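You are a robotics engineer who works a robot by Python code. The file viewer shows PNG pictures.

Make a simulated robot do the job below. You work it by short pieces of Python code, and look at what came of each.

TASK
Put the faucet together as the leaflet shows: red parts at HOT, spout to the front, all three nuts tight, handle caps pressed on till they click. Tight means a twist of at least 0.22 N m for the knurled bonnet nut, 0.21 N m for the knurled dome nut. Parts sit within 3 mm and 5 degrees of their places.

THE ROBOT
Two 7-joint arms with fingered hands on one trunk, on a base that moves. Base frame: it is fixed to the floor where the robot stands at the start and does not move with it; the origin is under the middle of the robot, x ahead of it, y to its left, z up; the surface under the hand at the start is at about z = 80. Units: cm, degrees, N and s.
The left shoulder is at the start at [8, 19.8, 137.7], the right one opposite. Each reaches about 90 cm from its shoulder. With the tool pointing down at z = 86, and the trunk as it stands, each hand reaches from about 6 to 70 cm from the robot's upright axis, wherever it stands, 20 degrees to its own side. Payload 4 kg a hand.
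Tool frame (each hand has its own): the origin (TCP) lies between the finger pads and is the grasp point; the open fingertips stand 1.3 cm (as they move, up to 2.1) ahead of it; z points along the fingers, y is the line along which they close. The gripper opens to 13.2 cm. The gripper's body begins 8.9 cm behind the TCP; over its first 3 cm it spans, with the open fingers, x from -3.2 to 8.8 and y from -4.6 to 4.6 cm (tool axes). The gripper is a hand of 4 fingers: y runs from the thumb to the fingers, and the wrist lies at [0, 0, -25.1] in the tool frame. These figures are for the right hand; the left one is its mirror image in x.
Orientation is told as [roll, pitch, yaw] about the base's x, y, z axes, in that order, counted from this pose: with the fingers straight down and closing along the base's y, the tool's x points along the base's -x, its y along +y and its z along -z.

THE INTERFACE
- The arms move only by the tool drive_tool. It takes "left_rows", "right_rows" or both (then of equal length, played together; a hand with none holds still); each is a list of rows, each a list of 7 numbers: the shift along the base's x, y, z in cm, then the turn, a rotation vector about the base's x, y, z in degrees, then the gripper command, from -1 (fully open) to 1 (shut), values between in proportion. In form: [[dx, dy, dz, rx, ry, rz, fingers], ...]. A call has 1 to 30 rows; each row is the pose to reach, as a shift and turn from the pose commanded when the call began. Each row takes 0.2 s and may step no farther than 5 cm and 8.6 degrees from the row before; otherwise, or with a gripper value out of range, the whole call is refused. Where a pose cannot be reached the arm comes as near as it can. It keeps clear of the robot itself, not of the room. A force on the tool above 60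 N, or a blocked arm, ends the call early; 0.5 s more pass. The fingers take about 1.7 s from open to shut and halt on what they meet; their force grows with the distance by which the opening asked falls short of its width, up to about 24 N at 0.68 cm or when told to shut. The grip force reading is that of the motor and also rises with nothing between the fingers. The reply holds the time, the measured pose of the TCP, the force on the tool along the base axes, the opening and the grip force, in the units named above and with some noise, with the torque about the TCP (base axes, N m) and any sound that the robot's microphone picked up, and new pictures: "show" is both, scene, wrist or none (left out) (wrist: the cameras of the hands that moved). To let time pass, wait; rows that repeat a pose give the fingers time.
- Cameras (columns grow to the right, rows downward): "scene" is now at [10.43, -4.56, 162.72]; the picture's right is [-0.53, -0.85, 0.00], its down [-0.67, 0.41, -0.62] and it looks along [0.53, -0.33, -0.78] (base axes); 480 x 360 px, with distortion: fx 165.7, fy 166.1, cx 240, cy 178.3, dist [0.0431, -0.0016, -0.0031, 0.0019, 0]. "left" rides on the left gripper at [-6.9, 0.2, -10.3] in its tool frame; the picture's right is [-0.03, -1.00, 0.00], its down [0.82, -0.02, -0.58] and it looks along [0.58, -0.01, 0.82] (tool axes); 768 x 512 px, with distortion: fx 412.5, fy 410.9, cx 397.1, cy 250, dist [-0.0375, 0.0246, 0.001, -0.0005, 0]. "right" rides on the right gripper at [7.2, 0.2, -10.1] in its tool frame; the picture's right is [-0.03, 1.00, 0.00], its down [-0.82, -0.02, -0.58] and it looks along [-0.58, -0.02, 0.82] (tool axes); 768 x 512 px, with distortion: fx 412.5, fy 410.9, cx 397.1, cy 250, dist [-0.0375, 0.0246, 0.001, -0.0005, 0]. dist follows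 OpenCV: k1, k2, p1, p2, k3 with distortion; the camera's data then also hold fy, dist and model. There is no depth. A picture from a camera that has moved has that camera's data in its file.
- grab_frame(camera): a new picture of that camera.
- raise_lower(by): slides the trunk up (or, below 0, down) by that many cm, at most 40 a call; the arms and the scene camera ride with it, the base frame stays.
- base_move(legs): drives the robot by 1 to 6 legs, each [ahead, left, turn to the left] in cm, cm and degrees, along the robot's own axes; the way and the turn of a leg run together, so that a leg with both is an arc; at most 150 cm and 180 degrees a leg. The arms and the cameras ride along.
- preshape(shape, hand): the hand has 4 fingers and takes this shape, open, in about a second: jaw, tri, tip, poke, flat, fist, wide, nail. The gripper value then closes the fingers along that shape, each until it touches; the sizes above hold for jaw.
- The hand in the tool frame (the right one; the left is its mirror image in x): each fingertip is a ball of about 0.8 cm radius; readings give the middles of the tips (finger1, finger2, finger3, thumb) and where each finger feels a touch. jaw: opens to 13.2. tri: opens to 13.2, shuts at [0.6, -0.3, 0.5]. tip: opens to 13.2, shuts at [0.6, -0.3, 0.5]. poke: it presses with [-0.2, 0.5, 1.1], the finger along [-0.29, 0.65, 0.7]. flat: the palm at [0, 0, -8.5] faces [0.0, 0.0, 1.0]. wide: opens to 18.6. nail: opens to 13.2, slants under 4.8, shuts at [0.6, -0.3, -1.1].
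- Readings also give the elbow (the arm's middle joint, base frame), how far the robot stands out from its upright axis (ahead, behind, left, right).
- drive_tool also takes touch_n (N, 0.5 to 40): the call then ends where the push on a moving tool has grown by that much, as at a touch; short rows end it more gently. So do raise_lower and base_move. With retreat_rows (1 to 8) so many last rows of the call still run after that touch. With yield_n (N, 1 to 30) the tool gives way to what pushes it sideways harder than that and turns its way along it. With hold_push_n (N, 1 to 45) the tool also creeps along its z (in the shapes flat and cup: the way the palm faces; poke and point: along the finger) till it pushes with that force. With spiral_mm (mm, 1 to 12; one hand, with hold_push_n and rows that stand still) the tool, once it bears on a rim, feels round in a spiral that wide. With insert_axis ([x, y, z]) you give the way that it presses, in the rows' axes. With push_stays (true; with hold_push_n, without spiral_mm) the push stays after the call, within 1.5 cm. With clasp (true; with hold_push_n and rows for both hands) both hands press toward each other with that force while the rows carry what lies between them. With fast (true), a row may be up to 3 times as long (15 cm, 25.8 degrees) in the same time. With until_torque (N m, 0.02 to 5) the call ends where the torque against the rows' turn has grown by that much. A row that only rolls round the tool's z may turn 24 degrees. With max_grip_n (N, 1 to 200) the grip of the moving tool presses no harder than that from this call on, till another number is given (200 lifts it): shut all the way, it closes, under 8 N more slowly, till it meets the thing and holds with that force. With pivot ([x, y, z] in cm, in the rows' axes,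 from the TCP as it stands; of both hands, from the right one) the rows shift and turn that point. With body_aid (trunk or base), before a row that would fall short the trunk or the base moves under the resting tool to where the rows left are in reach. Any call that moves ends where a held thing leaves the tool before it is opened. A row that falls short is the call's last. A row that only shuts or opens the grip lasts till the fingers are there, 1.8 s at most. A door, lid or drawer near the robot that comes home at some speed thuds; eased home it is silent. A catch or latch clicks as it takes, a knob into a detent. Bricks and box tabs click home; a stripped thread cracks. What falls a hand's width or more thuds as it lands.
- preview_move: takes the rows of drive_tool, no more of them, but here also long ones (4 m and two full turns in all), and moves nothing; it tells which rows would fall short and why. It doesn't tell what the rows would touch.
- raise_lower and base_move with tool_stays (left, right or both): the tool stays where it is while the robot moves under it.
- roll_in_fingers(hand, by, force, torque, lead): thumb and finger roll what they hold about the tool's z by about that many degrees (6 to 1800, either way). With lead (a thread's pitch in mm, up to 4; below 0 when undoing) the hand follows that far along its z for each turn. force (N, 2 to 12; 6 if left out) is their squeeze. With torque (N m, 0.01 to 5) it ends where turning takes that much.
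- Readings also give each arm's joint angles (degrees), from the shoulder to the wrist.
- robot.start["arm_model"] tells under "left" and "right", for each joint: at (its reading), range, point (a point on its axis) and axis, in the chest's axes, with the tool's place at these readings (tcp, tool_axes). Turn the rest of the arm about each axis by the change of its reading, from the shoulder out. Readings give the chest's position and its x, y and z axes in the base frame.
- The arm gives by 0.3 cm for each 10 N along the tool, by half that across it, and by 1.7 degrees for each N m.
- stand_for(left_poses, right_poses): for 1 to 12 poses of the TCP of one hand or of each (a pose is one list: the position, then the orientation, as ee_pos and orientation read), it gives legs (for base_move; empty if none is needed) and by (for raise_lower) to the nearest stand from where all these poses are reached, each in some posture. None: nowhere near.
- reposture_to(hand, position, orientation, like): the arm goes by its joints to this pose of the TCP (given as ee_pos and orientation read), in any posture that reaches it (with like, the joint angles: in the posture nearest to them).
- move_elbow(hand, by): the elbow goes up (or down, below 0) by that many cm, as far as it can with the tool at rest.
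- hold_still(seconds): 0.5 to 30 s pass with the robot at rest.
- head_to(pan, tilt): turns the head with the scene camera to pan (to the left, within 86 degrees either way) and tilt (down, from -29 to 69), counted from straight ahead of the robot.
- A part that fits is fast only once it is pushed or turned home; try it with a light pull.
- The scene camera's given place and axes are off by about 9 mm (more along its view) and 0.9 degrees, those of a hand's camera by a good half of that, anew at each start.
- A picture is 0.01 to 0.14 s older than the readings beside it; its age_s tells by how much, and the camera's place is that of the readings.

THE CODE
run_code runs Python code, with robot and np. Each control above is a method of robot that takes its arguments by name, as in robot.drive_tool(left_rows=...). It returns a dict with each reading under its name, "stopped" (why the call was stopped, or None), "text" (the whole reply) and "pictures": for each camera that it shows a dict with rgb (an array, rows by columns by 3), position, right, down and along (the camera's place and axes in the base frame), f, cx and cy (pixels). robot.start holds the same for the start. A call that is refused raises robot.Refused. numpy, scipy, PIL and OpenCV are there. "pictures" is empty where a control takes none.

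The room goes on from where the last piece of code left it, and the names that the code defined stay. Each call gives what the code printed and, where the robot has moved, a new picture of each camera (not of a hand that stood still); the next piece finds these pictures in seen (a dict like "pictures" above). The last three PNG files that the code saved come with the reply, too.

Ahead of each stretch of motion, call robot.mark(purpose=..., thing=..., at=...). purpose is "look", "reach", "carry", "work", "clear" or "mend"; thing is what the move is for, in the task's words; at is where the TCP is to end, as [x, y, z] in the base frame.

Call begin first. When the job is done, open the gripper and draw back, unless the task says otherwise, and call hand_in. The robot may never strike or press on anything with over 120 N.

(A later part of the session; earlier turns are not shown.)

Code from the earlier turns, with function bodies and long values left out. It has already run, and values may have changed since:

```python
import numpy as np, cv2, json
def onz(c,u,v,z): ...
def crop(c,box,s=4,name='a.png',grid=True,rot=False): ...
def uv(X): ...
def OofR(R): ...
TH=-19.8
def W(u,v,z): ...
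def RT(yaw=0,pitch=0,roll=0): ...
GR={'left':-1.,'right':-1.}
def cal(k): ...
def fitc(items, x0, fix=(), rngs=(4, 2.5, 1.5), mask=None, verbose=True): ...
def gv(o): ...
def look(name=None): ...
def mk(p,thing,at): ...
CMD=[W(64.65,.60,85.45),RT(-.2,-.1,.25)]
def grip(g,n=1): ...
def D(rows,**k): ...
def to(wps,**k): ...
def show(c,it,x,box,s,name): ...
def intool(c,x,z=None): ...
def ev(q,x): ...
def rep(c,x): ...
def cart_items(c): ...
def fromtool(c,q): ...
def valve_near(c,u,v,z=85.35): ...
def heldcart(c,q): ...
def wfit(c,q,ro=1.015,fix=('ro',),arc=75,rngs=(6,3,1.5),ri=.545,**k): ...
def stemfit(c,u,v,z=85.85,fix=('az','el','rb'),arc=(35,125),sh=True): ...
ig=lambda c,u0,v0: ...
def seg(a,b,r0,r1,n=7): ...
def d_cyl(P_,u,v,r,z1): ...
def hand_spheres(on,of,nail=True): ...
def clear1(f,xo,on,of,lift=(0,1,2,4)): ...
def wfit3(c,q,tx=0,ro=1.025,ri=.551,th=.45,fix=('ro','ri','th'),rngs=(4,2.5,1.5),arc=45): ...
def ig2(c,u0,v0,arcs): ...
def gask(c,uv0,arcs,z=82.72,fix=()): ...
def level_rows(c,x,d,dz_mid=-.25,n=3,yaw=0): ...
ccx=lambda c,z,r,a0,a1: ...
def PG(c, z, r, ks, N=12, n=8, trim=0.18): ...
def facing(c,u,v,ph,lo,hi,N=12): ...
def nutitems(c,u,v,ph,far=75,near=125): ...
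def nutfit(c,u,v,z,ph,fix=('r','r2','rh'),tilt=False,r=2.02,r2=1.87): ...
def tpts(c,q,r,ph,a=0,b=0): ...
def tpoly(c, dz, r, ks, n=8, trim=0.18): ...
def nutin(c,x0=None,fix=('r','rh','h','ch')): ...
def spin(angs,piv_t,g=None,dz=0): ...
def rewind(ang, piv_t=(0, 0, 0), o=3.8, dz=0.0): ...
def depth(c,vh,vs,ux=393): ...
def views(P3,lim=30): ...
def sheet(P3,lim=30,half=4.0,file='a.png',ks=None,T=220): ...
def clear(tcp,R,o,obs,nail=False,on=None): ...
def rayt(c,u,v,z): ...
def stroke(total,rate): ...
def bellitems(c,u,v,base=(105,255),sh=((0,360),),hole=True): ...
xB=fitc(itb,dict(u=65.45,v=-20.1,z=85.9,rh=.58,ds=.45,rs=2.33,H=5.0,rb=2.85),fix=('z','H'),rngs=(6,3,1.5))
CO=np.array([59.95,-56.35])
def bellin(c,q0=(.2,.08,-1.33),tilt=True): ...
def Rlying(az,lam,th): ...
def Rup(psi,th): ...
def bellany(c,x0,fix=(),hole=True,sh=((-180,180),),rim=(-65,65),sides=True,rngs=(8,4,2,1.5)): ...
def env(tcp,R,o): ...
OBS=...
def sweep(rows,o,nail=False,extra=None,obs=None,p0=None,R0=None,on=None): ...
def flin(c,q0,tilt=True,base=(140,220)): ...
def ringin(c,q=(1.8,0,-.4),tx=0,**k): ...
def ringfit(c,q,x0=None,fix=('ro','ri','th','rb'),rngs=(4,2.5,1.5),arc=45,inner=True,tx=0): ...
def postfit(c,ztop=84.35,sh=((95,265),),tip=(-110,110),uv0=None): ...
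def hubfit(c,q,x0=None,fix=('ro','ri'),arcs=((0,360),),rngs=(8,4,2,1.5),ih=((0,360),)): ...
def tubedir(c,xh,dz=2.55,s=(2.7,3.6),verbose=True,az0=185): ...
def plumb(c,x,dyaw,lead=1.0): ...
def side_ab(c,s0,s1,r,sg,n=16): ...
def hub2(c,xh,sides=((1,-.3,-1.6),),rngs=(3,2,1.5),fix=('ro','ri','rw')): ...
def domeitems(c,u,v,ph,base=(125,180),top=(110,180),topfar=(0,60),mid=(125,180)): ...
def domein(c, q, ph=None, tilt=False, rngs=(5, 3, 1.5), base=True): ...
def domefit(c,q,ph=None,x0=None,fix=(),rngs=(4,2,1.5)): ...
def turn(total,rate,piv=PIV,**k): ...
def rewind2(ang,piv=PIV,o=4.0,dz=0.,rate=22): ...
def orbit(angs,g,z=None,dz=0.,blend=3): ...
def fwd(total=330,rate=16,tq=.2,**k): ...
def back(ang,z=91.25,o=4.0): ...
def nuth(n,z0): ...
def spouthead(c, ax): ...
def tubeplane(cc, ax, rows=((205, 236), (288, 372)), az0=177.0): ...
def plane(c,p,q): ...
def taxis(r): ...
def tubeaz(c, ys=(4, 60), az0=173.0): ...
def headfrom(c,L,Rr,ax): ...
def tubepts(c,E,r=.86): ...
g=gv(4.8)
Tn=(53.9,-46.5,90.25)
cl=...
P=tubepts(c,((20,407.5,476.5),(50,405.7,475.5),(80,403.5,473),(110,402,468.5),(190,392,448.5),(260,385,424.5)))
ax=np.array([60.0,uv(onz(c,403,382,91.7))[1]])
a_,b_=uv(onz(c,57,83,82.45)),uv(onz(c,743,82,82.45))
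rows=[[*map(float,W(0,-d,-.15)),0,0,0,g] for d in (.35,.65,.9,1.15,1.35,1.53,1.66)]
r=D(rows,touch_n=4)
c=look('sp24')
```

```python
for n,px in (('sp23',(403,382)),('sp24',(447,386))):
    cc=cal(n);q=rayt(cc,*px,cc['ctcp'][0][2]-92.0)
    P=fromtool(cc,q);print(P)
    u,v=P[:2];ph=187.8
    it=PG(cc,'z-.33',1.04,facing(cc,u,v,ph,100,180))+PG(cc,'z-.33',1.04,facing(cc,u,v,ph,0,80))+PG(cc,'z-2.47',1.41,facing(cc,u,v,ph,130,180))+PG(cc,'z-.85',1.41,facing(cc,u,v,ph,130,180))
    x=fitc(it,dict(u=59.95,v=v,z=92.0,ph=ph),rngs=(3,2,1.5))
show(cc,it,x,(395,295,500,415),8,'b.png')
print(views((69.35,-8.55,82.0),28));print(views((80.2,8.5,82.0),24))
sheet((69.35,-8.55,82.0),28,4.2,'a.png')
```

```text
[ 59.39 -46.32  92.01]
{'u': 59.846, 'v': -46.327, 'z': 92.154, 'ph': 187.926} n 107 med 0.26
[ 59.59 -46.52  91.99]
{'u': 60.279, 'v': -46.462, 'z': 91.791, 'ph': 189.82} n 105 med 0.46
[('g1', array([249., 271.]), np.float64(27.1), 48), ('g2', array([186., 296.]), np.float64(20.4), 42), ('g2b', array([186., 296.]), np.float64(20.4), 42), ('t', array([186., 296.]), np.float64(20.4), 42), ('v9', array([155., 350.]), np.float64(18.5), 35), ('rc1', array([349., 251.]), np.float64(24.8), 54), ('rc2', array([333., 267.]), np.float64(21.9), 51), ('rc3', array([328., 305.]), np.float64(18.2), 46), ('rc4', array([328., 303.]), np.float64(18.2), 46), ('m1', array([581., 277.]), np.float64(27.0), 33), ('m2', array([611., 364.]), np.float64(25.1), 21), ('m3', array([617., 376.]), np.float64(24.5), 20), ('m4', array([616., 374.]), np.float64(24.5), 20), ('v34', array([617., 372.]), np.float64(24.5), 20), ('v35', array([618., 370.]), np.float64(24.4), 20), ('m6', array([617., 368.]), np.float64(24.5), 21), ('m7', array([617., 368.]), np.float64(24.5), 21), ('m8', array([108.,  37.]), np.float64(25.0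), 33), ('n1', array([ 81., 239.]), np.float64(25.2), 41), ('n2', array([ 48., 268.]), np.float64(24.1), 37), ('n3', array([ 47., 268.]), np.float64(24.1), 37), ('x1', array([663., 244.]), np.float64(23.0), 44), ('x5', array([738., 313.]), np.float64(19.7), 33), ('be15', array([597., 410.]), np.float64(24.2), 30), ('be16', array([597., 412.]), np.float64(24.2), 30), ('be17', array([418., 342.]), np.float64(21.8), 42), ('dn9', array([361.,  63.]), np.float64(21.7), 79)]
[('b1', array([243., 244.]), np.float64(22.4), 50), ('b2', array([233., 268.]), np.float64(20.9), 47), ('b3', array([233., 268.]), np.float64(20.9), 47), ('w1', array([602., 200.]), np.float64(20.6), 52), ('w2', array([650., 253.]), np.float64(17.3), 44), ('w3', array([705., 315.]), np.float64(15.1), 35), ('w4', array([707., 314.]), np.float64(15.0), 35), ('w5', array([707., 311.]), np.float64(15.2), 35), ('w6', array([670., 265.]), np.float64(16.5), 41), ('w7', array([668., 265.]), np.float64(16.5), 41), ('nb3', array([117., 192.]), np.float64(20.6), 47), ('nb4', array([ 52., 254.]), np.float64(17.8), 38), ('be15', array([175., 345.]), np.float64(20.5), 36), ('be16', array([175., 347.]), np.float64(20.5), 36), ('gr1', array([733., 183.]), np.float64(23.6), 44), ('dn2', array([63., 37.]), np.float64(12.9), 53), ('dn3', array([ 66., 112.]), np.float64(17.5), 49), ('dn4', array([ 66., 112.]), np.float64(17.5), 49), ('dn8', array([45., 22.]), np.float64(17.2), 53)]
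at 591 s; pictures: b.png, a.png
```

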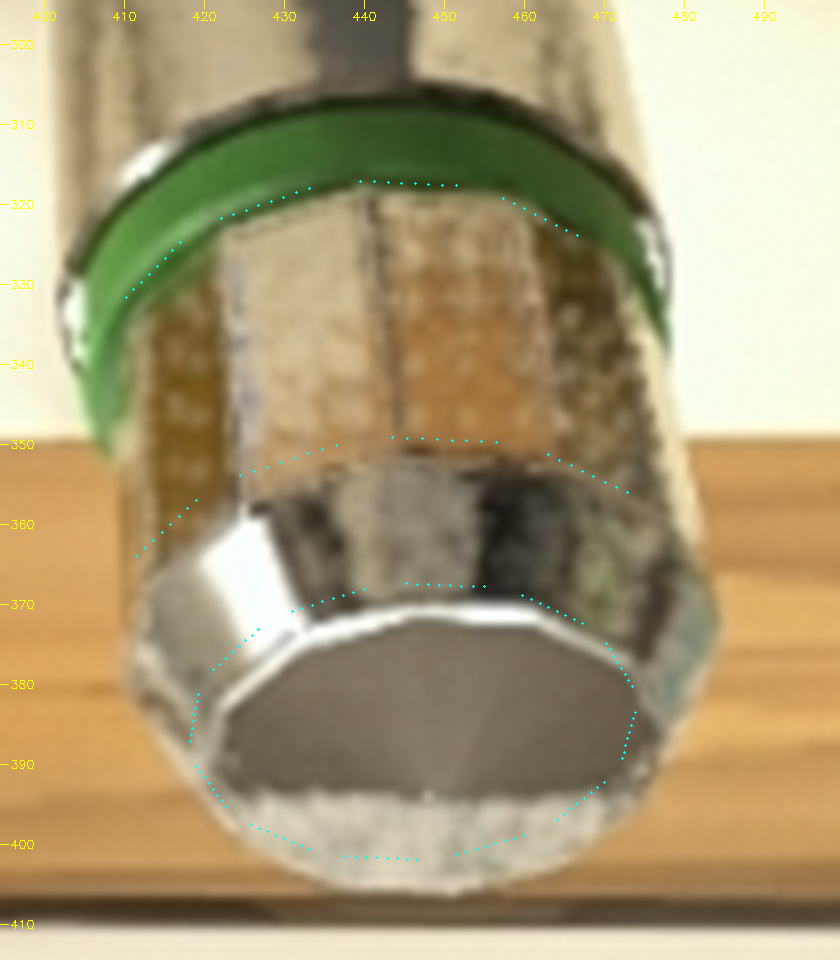

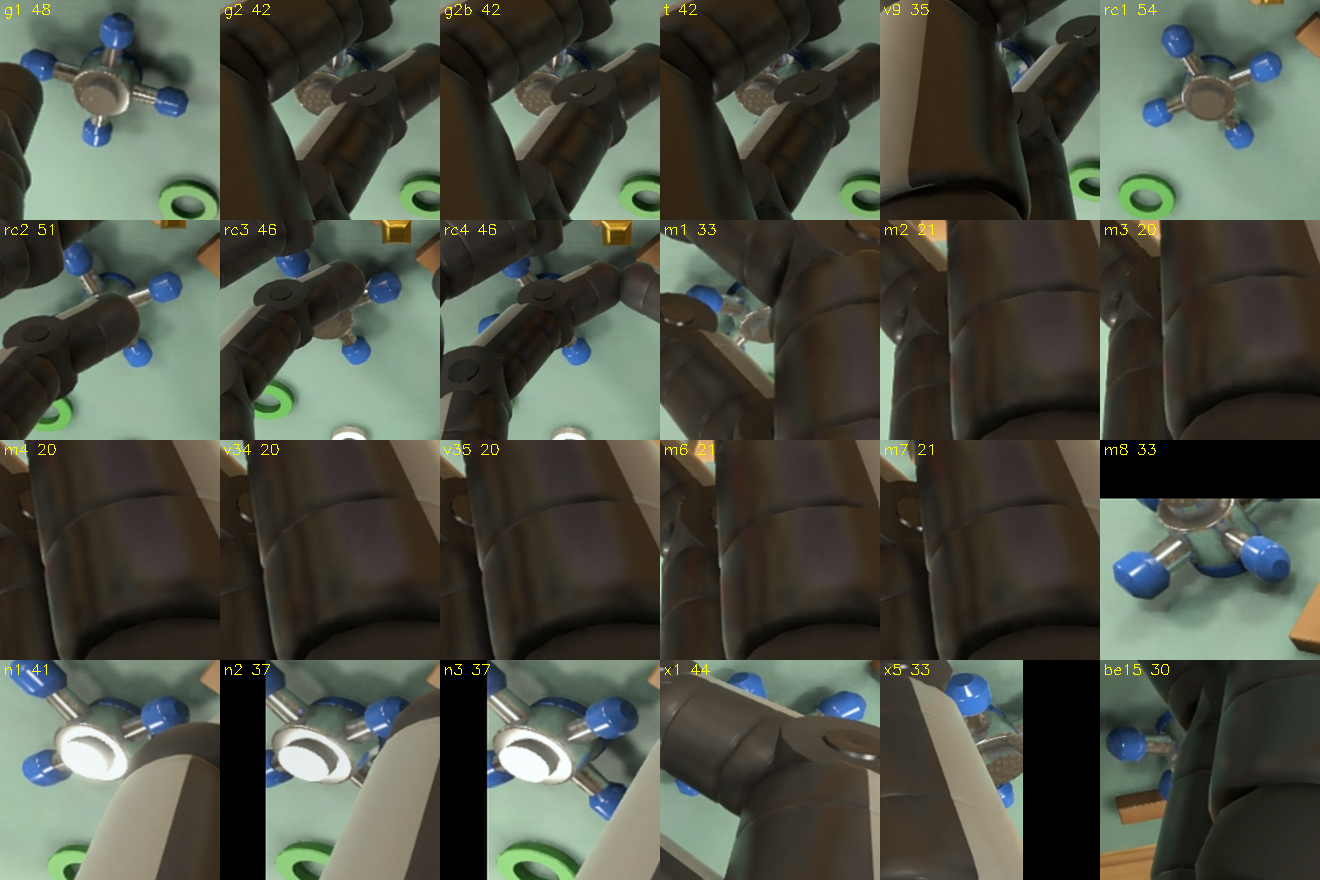

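```python
sheet((69.35,-8.55,82.0),28,3.6,'a.png',ks=('g1','rc1','n3','dn9'),T=380)
sheet((80.2,8.5,82.0),24,3.6,'b.png',ks=('b1','w1','w2','w4','w6','dn2','dn3','nb3','be15','gr1'),T=300)
```

```text
at 591 s; pictures: a.png, b.png
```

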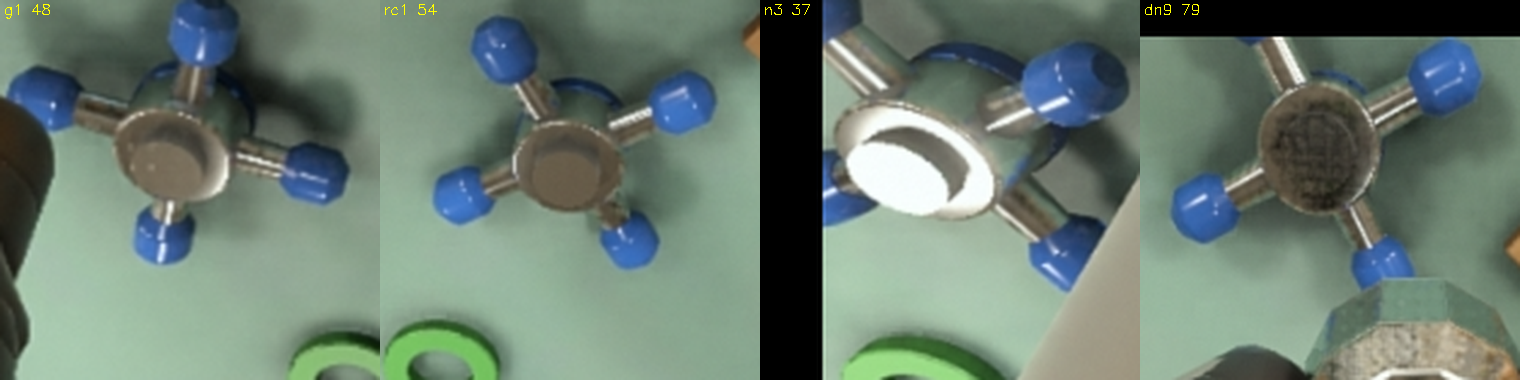

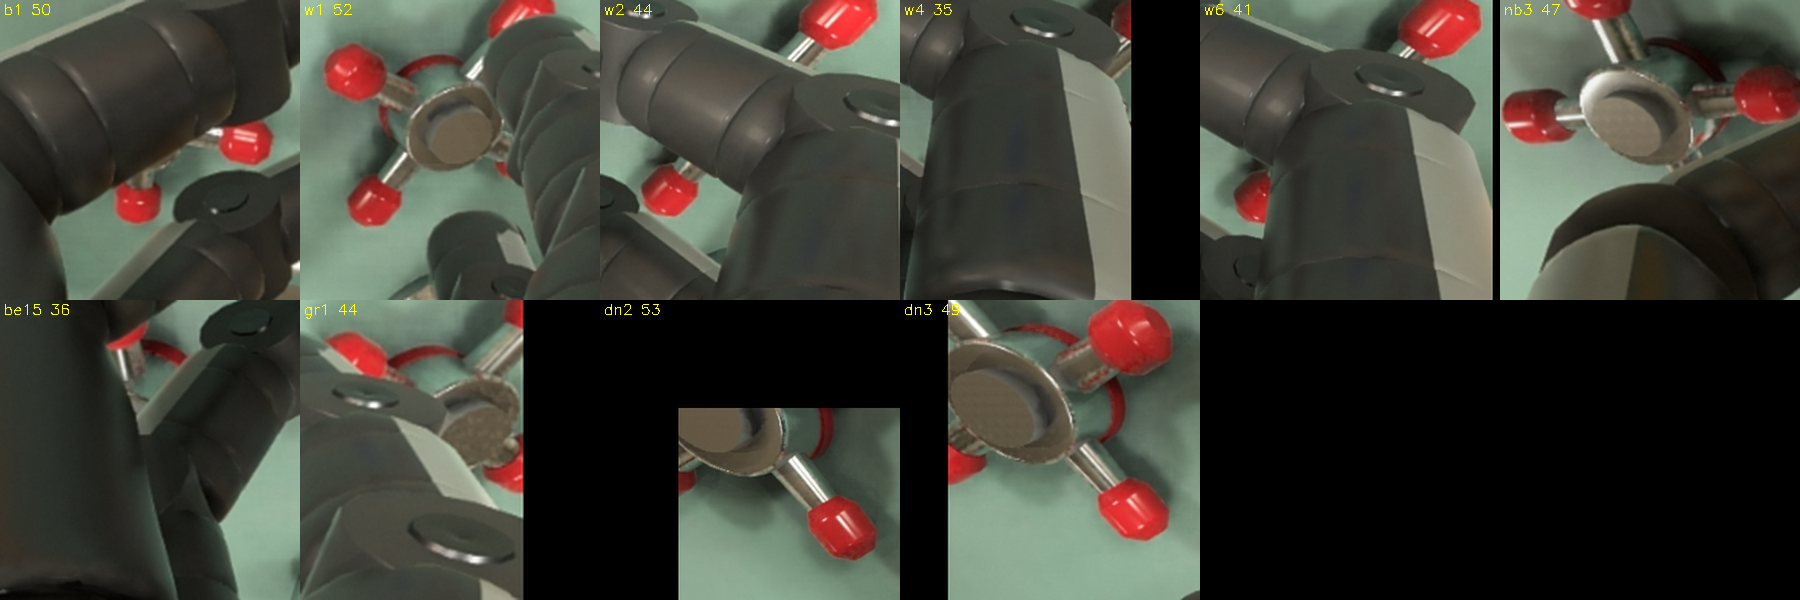

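```python
OBS.pop('tube');OBS.pop('cen');OBS.update(nut=(60.1,-46.2,1.41,92.1),t0=(49.5,-46.05,1.0,91.0),t1=(51,-46.05,.9,91.1),t2=(52.5,-46.08,.9,90.9),t3=(54,-46.1,.86,90.1),t4=(55.7,-46.1,.86,89.0))
BH=np.array([69.35,-8.55]);R1=RT(-20.7)
rows=to([((53.9,-47.0,92.6),RT(0)),((55.5,-40,93.6),RT(-2)),((64,-24,92),RT(-12)),((BH[0],BH[1]-1,88.6),R1),((BH[0],BH[1],87.6),R1)],step=4.2)
print(len(rows),robot.preview_move(right_rows=rows)['text']);print(sweep(rows,4.8));print(np.round(rows,1)[:5])
```

```text
13 every row is in reach
right fingertips at the last pose, as now bent (base frame): [[63.1, -27.7, 87.1], [65.7, -30.2, 87.1], [61.6, -35.0, 87.1], [58.8, -32.7, 87.1]]
{'hots': (1.42, 4), 'nut': (1.7, 1), 't0': (1.44, 0), 't1': (0.52, 0), 't2': (0.36, 0), 't3': (1.33, 0), 't4': (1.8, 0)}
[[ 0.3  0.8  1.8 -0.   0.  -0.   0.3]
 [ 2.1  3.7  2.9 -0.   0.  -0.9  0.3]
 [ 4.1  6.9  3.5 -0.   0.  -1.9  0.3]
 [ 7.   9.6  3.2 -0.   0.  -4.   0.3]
 [ 9.9 12.2  2.8 -0.   0.  -6.2  0.3]]
at 591 s; pictures: scene
```

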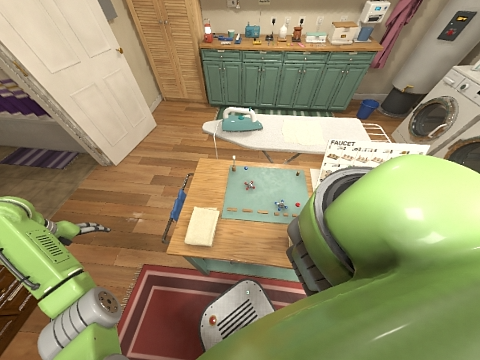

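```python
rows=to([((53.9,-47.0,92.4),RT(0)),((54.2,-45,94.2),RT(-1)),((57.5,-36,94),RT(-5)),((65.5,-22,91),RT(-14)),((BH[0],BH[1]-1,88.4),R1),((BH[0],BH[1],87.6),R1)],step=4.0)
print(len(rows),robot.preview_move(right_rows=rows)['text']);print(sweep(rows,4.8))
mk('reach','blue cross handle',W(BH[0],BH[1],82.6))
r=D(rows)
c=look('hb1');crop(c,(280,40,510,270),4,'a.png')
```

```text
13 every row is in reach
right fingertips at the last pose, as now bent (base frame): [[63.1, -27.7, 87.1], [65.7, -30.2, 87.1], [61.6, -35.0, 87.1], [58.8, -32.7, 87.1]]
{'hots': (1.98, 4), 'nut': (1.74, 2), 't0': (1.48, 0), 't1': (0.57, 0), 't2': (0.42, 0), 't3': (1.37, 0), 't4': (1.82, 0)}
t=595.4 right uvz=[69.34 -8.46 87.61] o=[  0.    0.  -20.8] F=[ 0.18  0.38 -0.8 ] T=[-0.03, 0.02, 0.02] open=4.82 gf=0.0 stop=None
   read-cmd [-0.01  0.09  0.01] [ 0.   0.  -0.1] J [43.8, -3.9, 20.4, 100.1, 110.7, 158.6, 35.7]
at 595 s; pictures: scene, right, a.png
```

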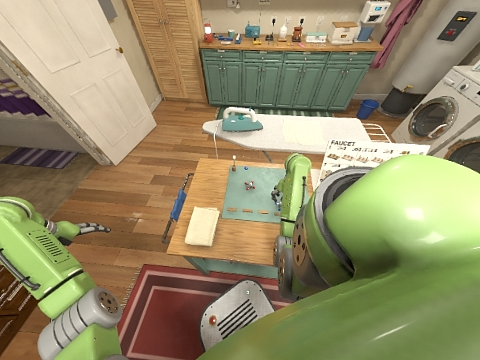

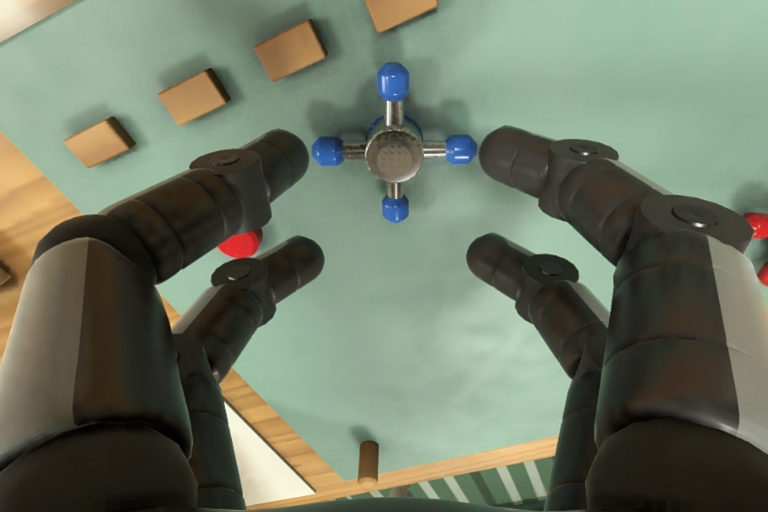

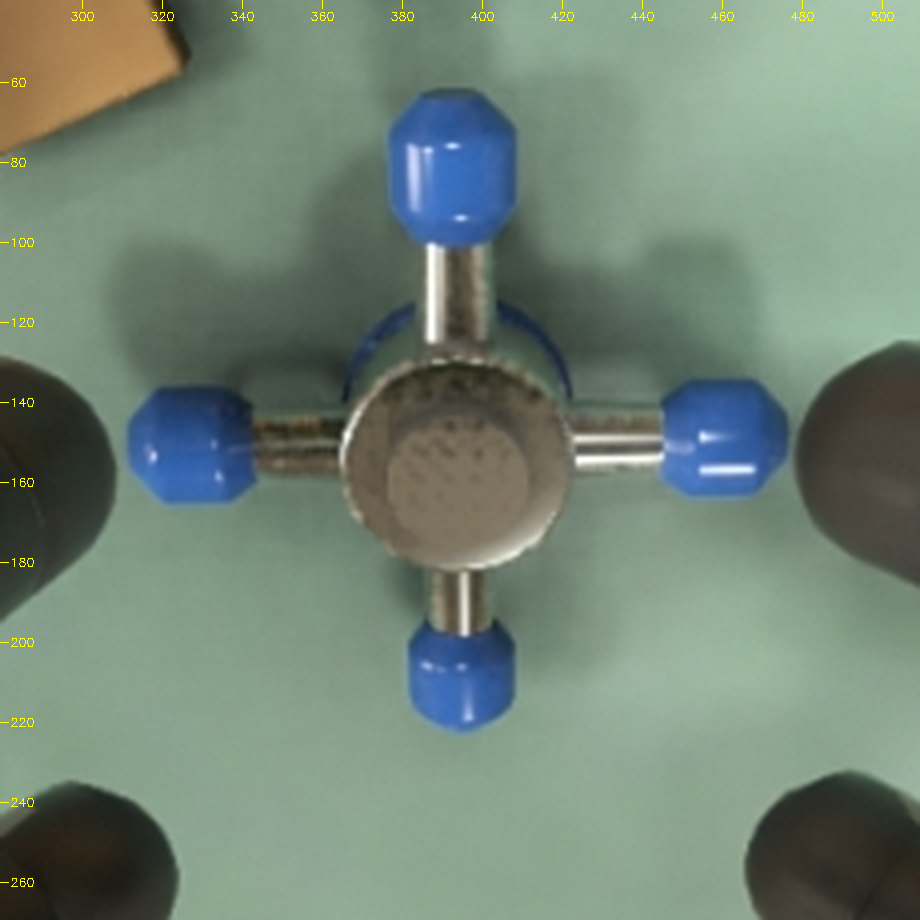

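```python
def frame(x):
    n=W(-x.get('a',0),-x.get('b',0),1);n/=np.linalg.norm(n);e=W(np.cos(np.radians(x['ph'])),np.sin(np.radians(x['ph'])),0);e-=n*(e@n);e/=np.linalg.norm(e)
    return W(x['u'],x['v'],x['z']),e,np.cross(n,e),n
def ARM(c,k,s0,s1,r,side,n=10):
    def fn(x):
        o,e,f,nn=frame(x);a=np.cos(k*np.pi/2)*e+np.sin(k*np.pi/2)*f;o=o-nn*ev('da',x);rr=ev(r,x)
        d=c['position']-o;d-=a*(d@a);L=np.linalg.norm(d);d/=L;g_=np.cross(a,d);kk=rr/L
        return o+np.outer(np.linspace(s0,s1,n),a)+rr*(kk*d+side*np.sqrt(1-kk*kk)*g_)
    return (c,fn)
def HC(c,dz,r,a0,a1,n=14):
    # circle round the handle's axis, angles in the handle's own frame
    def fn(x):
        o,e,f,nn=frame(x);t=np.radians(np.linspace(a0,a1,n));return o+nn*ev(dz,x)+ev(r,x)*(np.outer(np.cos(t),e)+np.outer(np.sin(t),f))
    return (c,fn)
def knobitems(c,ks=range(4)): return [ARM(c,k,2.5,2.95,'rk',s) for k in ks for s in (1,-1)]
def hubtop(c): return [HC(c,0,'rh',90*k+20,90*k+70) for k in range(4)]
x0=dict(u=69.35,v=-8.5,z=82.66,ph=-20.7,da=.6,rk=.63,rh=1.17,rb=1.25,H=1.78)
ring=[HC(c,'-H','rb',125,158),HC(c,'-H','rb',202,235)]
it=knobitems(c)+hubtop(c)+ring
x=fitc(it,x0,fix=('z','rb'),rngs=(5,3,1.5));print(intool(c,x));show(c,it,x,(305,55,485,230),5,'a.png')
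xs={}
for n in ('dn9','rc1','g1','n3'):
    cc=cal(n);ks={'dn9':(0,1,3),'g1':(0,1,2,3),'rc1':range(4),'n3':()}[n];it2=hubtop(cc)
    xs[n]=fitc(it2,dict(x),fix=('z','ph','da','rk','rb','H'),rngs=(6,3,1.5))
```

```text
{'u': 69.343, 'v': -8.507, 'z': 82.66, 'ph': -20.789, 'da': 0.773, 'rk': 0.602, 'rh': 1.118, 'rb': 1.25, 'H': 1.783} n 163 med 0.06
[-0.06 -0.02  4.95]
{'u': 69.461, 'v': -8.375, 'z': 82.66, 'ph': -20.789, 'da': 0.773, 'rk': 0.602, 'rh': 1.103, 'rb': 1.25, 'H': 1.783} n 49 med 0.19
{'u': 69.447, 'v': -8.476, 'z': 82.66, 'ph': -20.789, 'da': 0.773, 'rk': 0.602, 'rh': 1.118, 'rb': 1.25, 'H': 1.783} n 55 med 0.2
{'u': 69.35, 'v': -8.5, 'z': 82.66, 'ph': -20.789, 'da': 0.773, 'rk': 0.602, 'rh': 1.117, 'rb': 1.25, 'H': 1.783} n 55 med 0.21
{'u': 69.607, 'v': -8.415, 'z': 82.66, 'ph': -20.789, 'da': 0.773, 'rk': 0.602, 'rh': 1.137, 'rb': 1.25, 'H': 1.783} n 53 med 0.24
at 595 s; pictures: a.png
```

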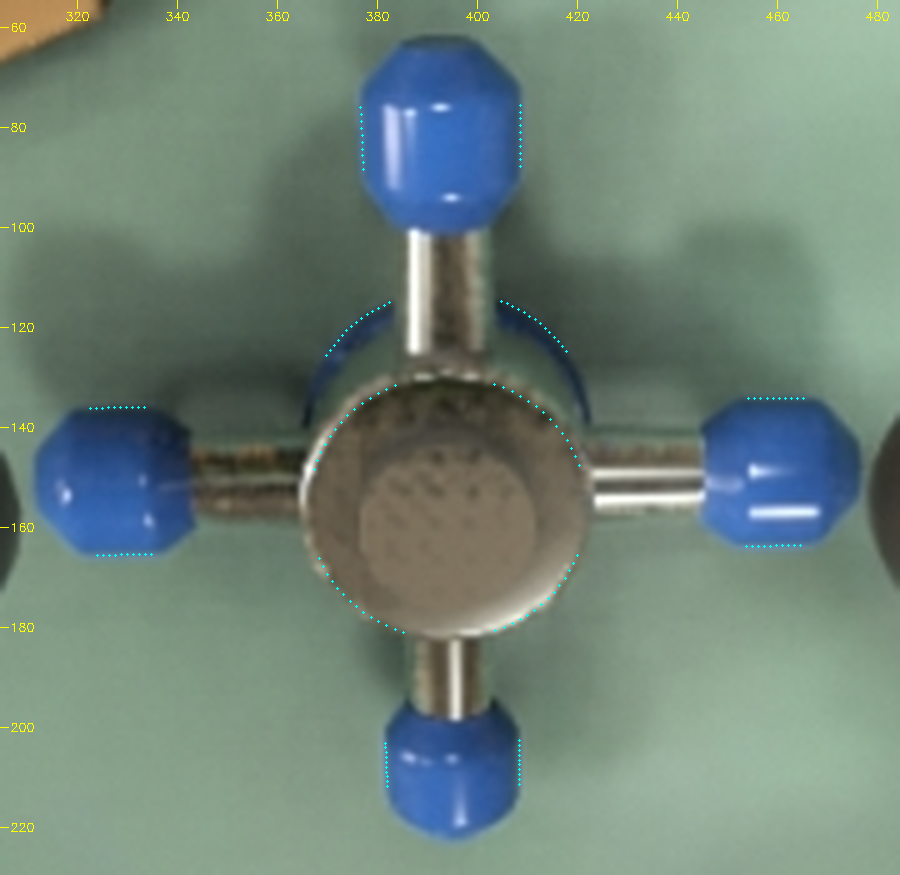

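```python
g=gv(2.2)
mk('reach','blue cross handle',W(69.37,-8.55,82.45))
zs=[.4,1.1,1.9,2.6,3.2,3.7,4.2,4.6,4.95,5.15]
rows=[[*map(float,W(.04,0,-z)),0,0,0,g] for z in zs]
r=D(rows,touch_n=3);print(r['right_fingertips'])
c=look('hb2');crop(c,(250,80,540,330),3,'a.png')
```

```text
t=598.4 right uvz=[69.27 -8.35 82.36] o=[  0.1  -0.2 -20.9] F=[0.47 0.17 0.1 ] T=[0.01, 0.03, 0.02] open=2.18 gf=0.1 stop=None
   read-cmd [-0.12  0.2  -0.09] [ 0.1 -0.2 -0.2] J [43.8, -0.2, 8.0, 100.8, 127.1, 138.7, 52.1]
[[1.78, 1.9, 0.53], [-1.78, 1.87, 0.46], [-1.76, -1.89, 0.46], [1.81, -1.95, 0.5]]
at 598 s; pictures: scene, right, a.png
```

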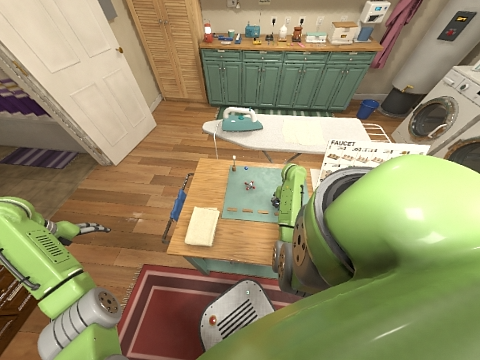

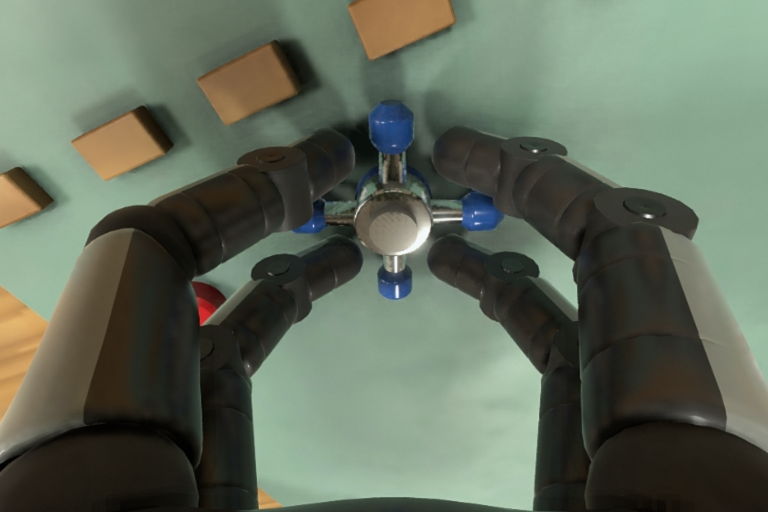

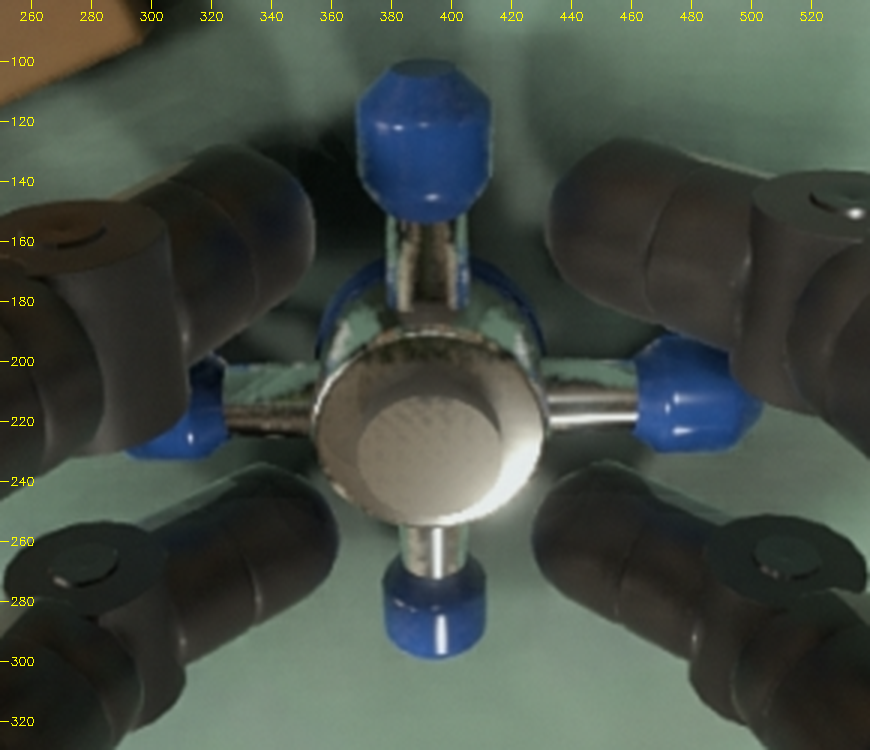

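```python
def handlefit(c,q,ph=None,tilt=True,ks=(0,2),rngs=(5,3,1.5),x0=None,fix=(),boss=True,ring=True,yarms=True):
    P=fromtool(c,q);ph=OofR(c['ctcp'][1])[2]-TH if ph is None else ph
    it=knobitems(c,ks)+hubtop(c)
    if yarms: it+=[ARM(c,k,1.3,1.9,'rr',s,6) for k in (1,3) for s in (1,-1)]
    if ring: it+=[HC(c,'-H','rb',125,155),HC(c,'-H','rb',205,235)]
    if boss: it+=[HC(c,'hb','rs',110,250)]
    x=dict(u=P[0],v=P[1],z=P[2],ph=ph,**HM)
    if tilt: x.update(a=0,b=0)
    x.update(x0 or {});x=fitc(it,x,fix=tuple(k for k in HM if k not in fix),rngs=rngs,verbose=False)
    o,e,f,nn=frame(x);R=c['ctcp'][1];nt=R.T@nn
    print({k:round(x[k],2) for k in x if k not in HM or k in fix},'top in tool',intool(c,x),'bottom',intool(c,x)-x['H']*nt,'tilt',np.degrees(np.arctan2(-nt[:2],-nt[2])))
    return x,it
HM=dict(da=.75,rk=.602,rh=1.12,rb=1.25,H=1.78,rr=.36,hb=.42,rs=.69)
x,it=handlefit(c,(-.06,-.05,-.3),tilt=False,fix=('da','rk','rh','rr','hb','rs','rb'),x0=None);show(c,it,x,(300,90,500,305),5,'b.png')
mk('reach','blue cross handle',CMD[0])
r=D(grip(1,5),max_grip_n=8);print(r['right_fingertips'])
c=look('hb3');crop(c,(290,80,510,310),4,'a.png')
```

```text
{'u': 68.93, 'v': -8.37, 'z': 83.32, 'ph': -20.67, 'da': 0.82, 'rk': 0.57, 'rh': 1.05, 'rb': 1.14, 'rr': 0.31, 'hb': 0.35, 'rs': 0.66} top in tool [ 0.29 -0.05 -0.86] bottom [ 0.3  -0.05  0.92] tilt [ 0.29 -0.11]
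t=600.9 right uvz=[69.41 -8.45 82.43] o=[  0.1  -0.2 -20.9] F=[0.03 0.22 0.8 ] T=[-0.02, -0.04, 0.0] open=0.58 gf=7.7 stop=None
   read-cmd [ 0.02  0.1  -0.02] [ 0.1 -0.2 -0.2] J [43.7, -0.1, 8.1, 100.7, 127.0, 138.9, 52.0]
    right_touch: [[1.77, 0.55, 0.64], [-1.88, 0.63, 0.53], [-1.79, -0.39, 0.47], [1.92, -0.55, 0.52]]
[[1.79, 1.15, 0.68], [-1.81, 1.2, 0.48], [-1.8, -0.99, 0.45], [1.8, -1.05, 0.5]]
at 601 s; pictures: scene, right, b.png, a.png
```

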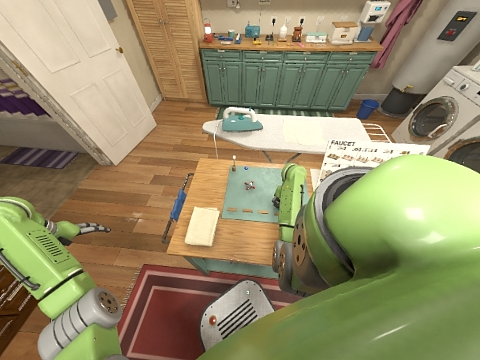

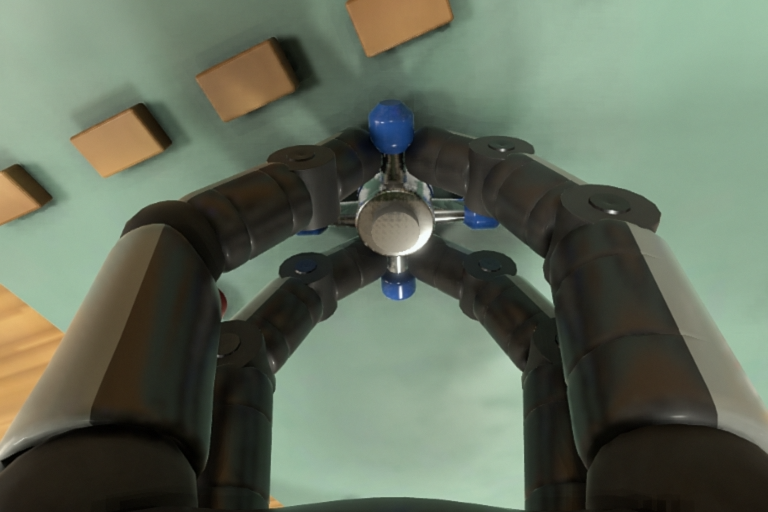

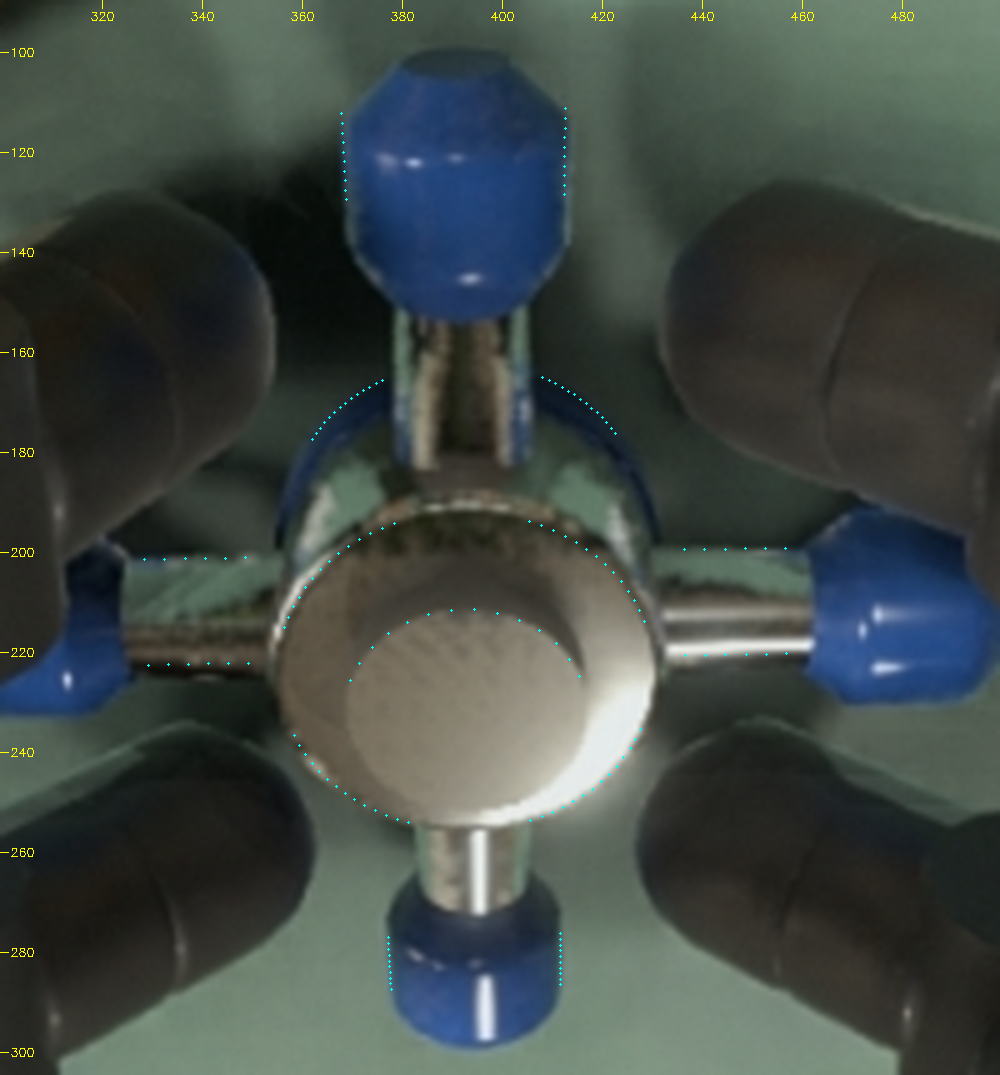

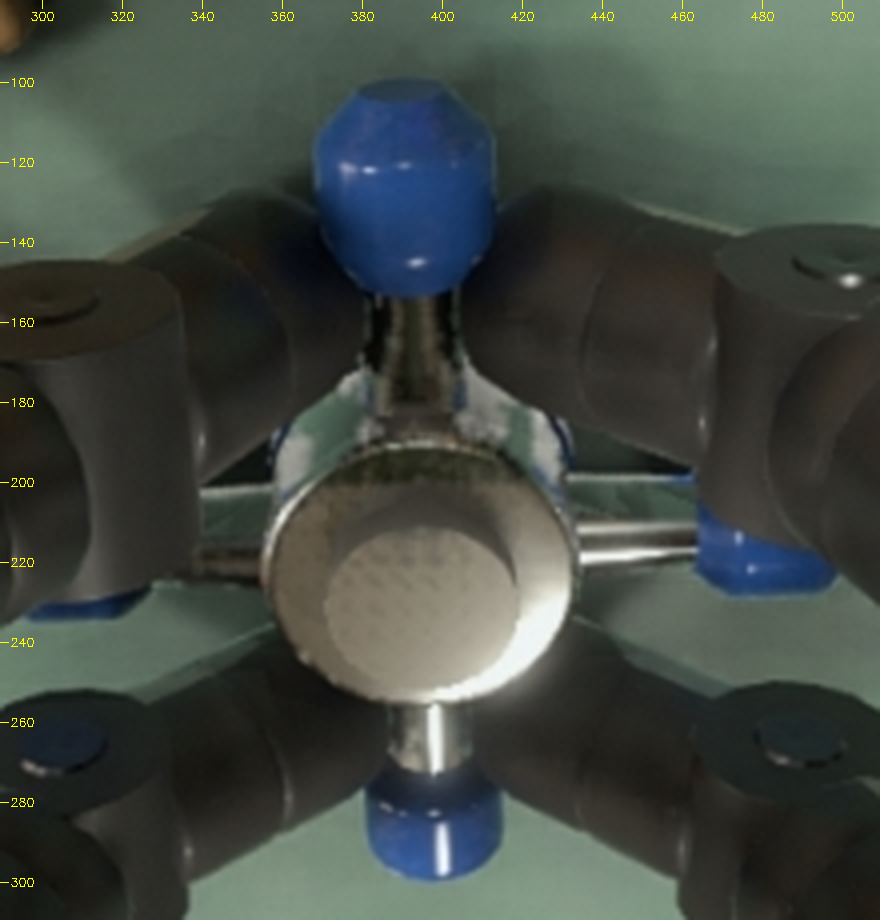

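```python
print(xB)
c2=cal('hb2');it=knobitems(c2,(0,2))+hubtop(c2)+[ARM(c2,k,1.3,1.9,'rr',s,6) for k in (1,3) for s in (1,-1)]+[HC(c2,'-H','rb',125,155),HC(c2,'-H','rb',205,235),HC(c2,'hb','rs',0,360,30)]
x=fitc(it,dict(u=69.35,v=-8.5,z=82.66,ph=-20.8,**HM),fix=('z','H'),rngs=(3,2,1.5));print(intool(c2,x))
HM.update({k:x[k] for k in HM})
x,it=handlefit(c,(-.06,0,-.25),ring=False);show(c,it,x,(300,90,500,305),5,'b.png')
R1=RT(-1.1);T1=(CO[0],CO[1],93.3)
rows=grip(1,0)+to([((69.4,-8.6,84.5),RT(-20.7)),((68,-17,89.5),RT(-16)),((64.5,-32,94),RT(-8)),((62.5,-47,95),RT(-3)),((T1[0],T1[1]+.5,94.6),R1),(T1,R1)],step=3.6)
HEX=(np.array([[0,0,.5],[2.75,0,.5],[-2.75,0,.5],[0,2.75,.5],[0,-2.75,.5]]),[1.6,.7,.7,.7,.7])
OBS.pop('bh')
print(len(rows),robot.preview_move(right_rows=rows)['text']);print(sweep(rows,.6,extra=HEX))
```

```text
{'u': 65.27368664889958, 'v': -20.09318704012714, 'z': 85.9, 'rh': 0.568414166163988, 'ds': 0.2871878541912404, 'rs': 2.301148394961433, 'H': 5.0, 'rb': 2.8201873351548934}
{'u': 69.313, 'v': -8.525, 'z': 82.66, 'ph': -20.623, 'da': 0.852, 'rk': 0.61, 'rh': 1.125, 'rb': 1.25, 'H': 1.78, 'rr': 0.345, 'hb': 0.383, 'rs': 0.705} n 167 med 0.19
[-0.12 -0.06 -0.2 ]
{'u': 69.46, 'v': -8.43, 'z': 82.83, 'ph': -19.67, 'a': -0.01, 'b': 0.0} top in tool [-0.04  0.01 -0.31] bottom [-0.01  0.01  1.47] tilt [ 1.08 -0.14]
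17 every row is in reach
right fingertips at the last pose, as now bent (base frame): [[36.0, -71.5, 92.7], [39.4, -72.7, 92.8], [38.6, -74.8, 92.8], [35.2, -73.6, 92.8]]
{'colds': (1.0, 16), 'nut': (1.04, 12), 'floor': (1.19, 0)}
at 601 s; pictures: scene, b.png
```

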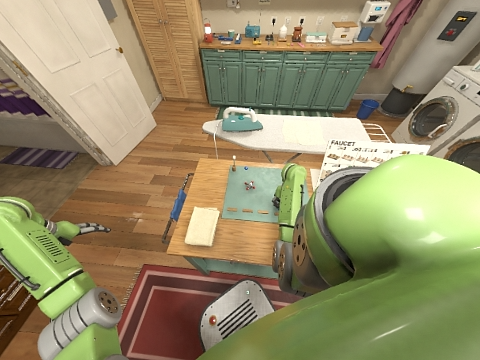

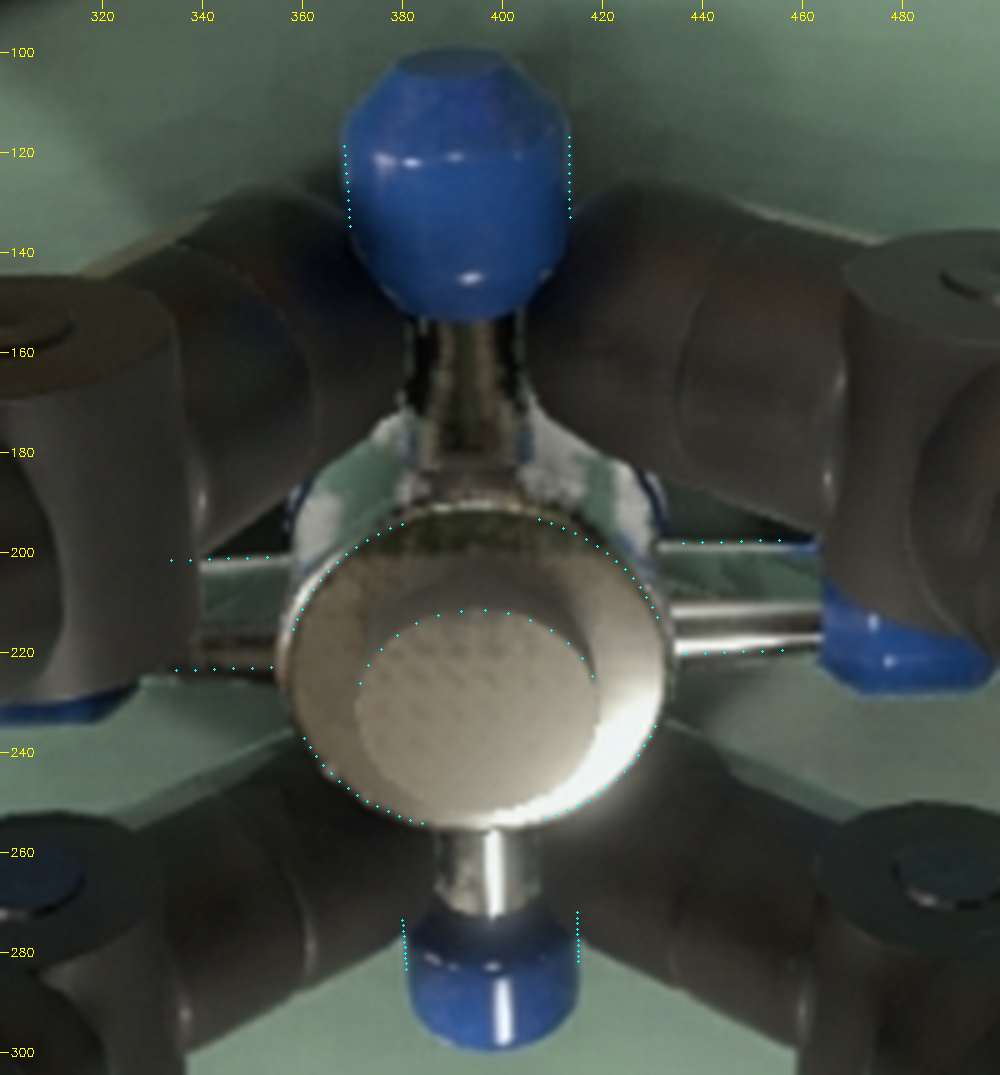

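```python
R1=RT(-2.4);T1=(CO[0],CO[1],93.0)
rows=[[0,0,.4,0,0,0,1.]]+to([((69.4,-8.6,84.8),RT(-20.7)),((68,-17,89.5),RT(-16)),((65.5,-32,94),RT(-8)),((63.5,-47,95.2),RT(-4)),((T1[0]+.3,T1[1]+.5,94.6),R1),(T1,R1)],step=3.4)
print(len(rows),robot.preview_move(right_rows=rows)['text']);print(sweep(rows,.6,extra=HEX))
mk('carry','blue cross handle',W(CO[0],CO[1],90.2))
r=D(rows);print(r['right_fingertips'])
c=look('hb4');crop(c,(280,50,510,310),4,'a.png')
xh,it=handlefit(c,(-.04,0,-.3),ring=False)
```

```text
19 every row is in reach
right fingertips at the last pose, as now bent (base frame): [[36.0, -71.5, 92.4], [39.4, -72.8, 92.5], [38.5, -74.8, 92.5], [35.2, -73.5, 92.5]]
{'colds': (0.7, 18), 'nut': (1.65, 13), 'floor': (-0.13, 0)}
t=605.1 right uvz=[ 59.85 -56.24  93.01] o=[ 0.3  0.1 -2.9] F=[ 0.03 -1.26 -0.4 ] T=[0.02, -0.02, -0.02] open=0.59 gf=8.2 stop=None
   read-cmd [-0.1   0.11  0.01] [ 0.3  0.1 -0.5] J [100.8, 41.6, 14.7, 45.8, 134.3, 128.2, -15.8]
    right_touch: [[1.79, 0.51, 0.65], [-1.91, 0.65, 0.43], [-1.81, -0.39, 0.48], [1.88, -0.48, 0.6]]
[[1.79, 1.15, 0.68], [-1.81, 1.2, 0.48], [-1.8, -0.99, 0.45], [1.8, -1.05, 0.5]]
{'u': 60.01, 'v': -56.21, 'z': 93.19, 'ph': -1.84, 'a': -0.01, 'b': -0.0} top in tool [-0.09  0.03 -0.26] bottom [-0.07  0.02  1.52] tilt [ 0.54 -0.46]
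at 605 s; pictures: scene, right, a.png
```

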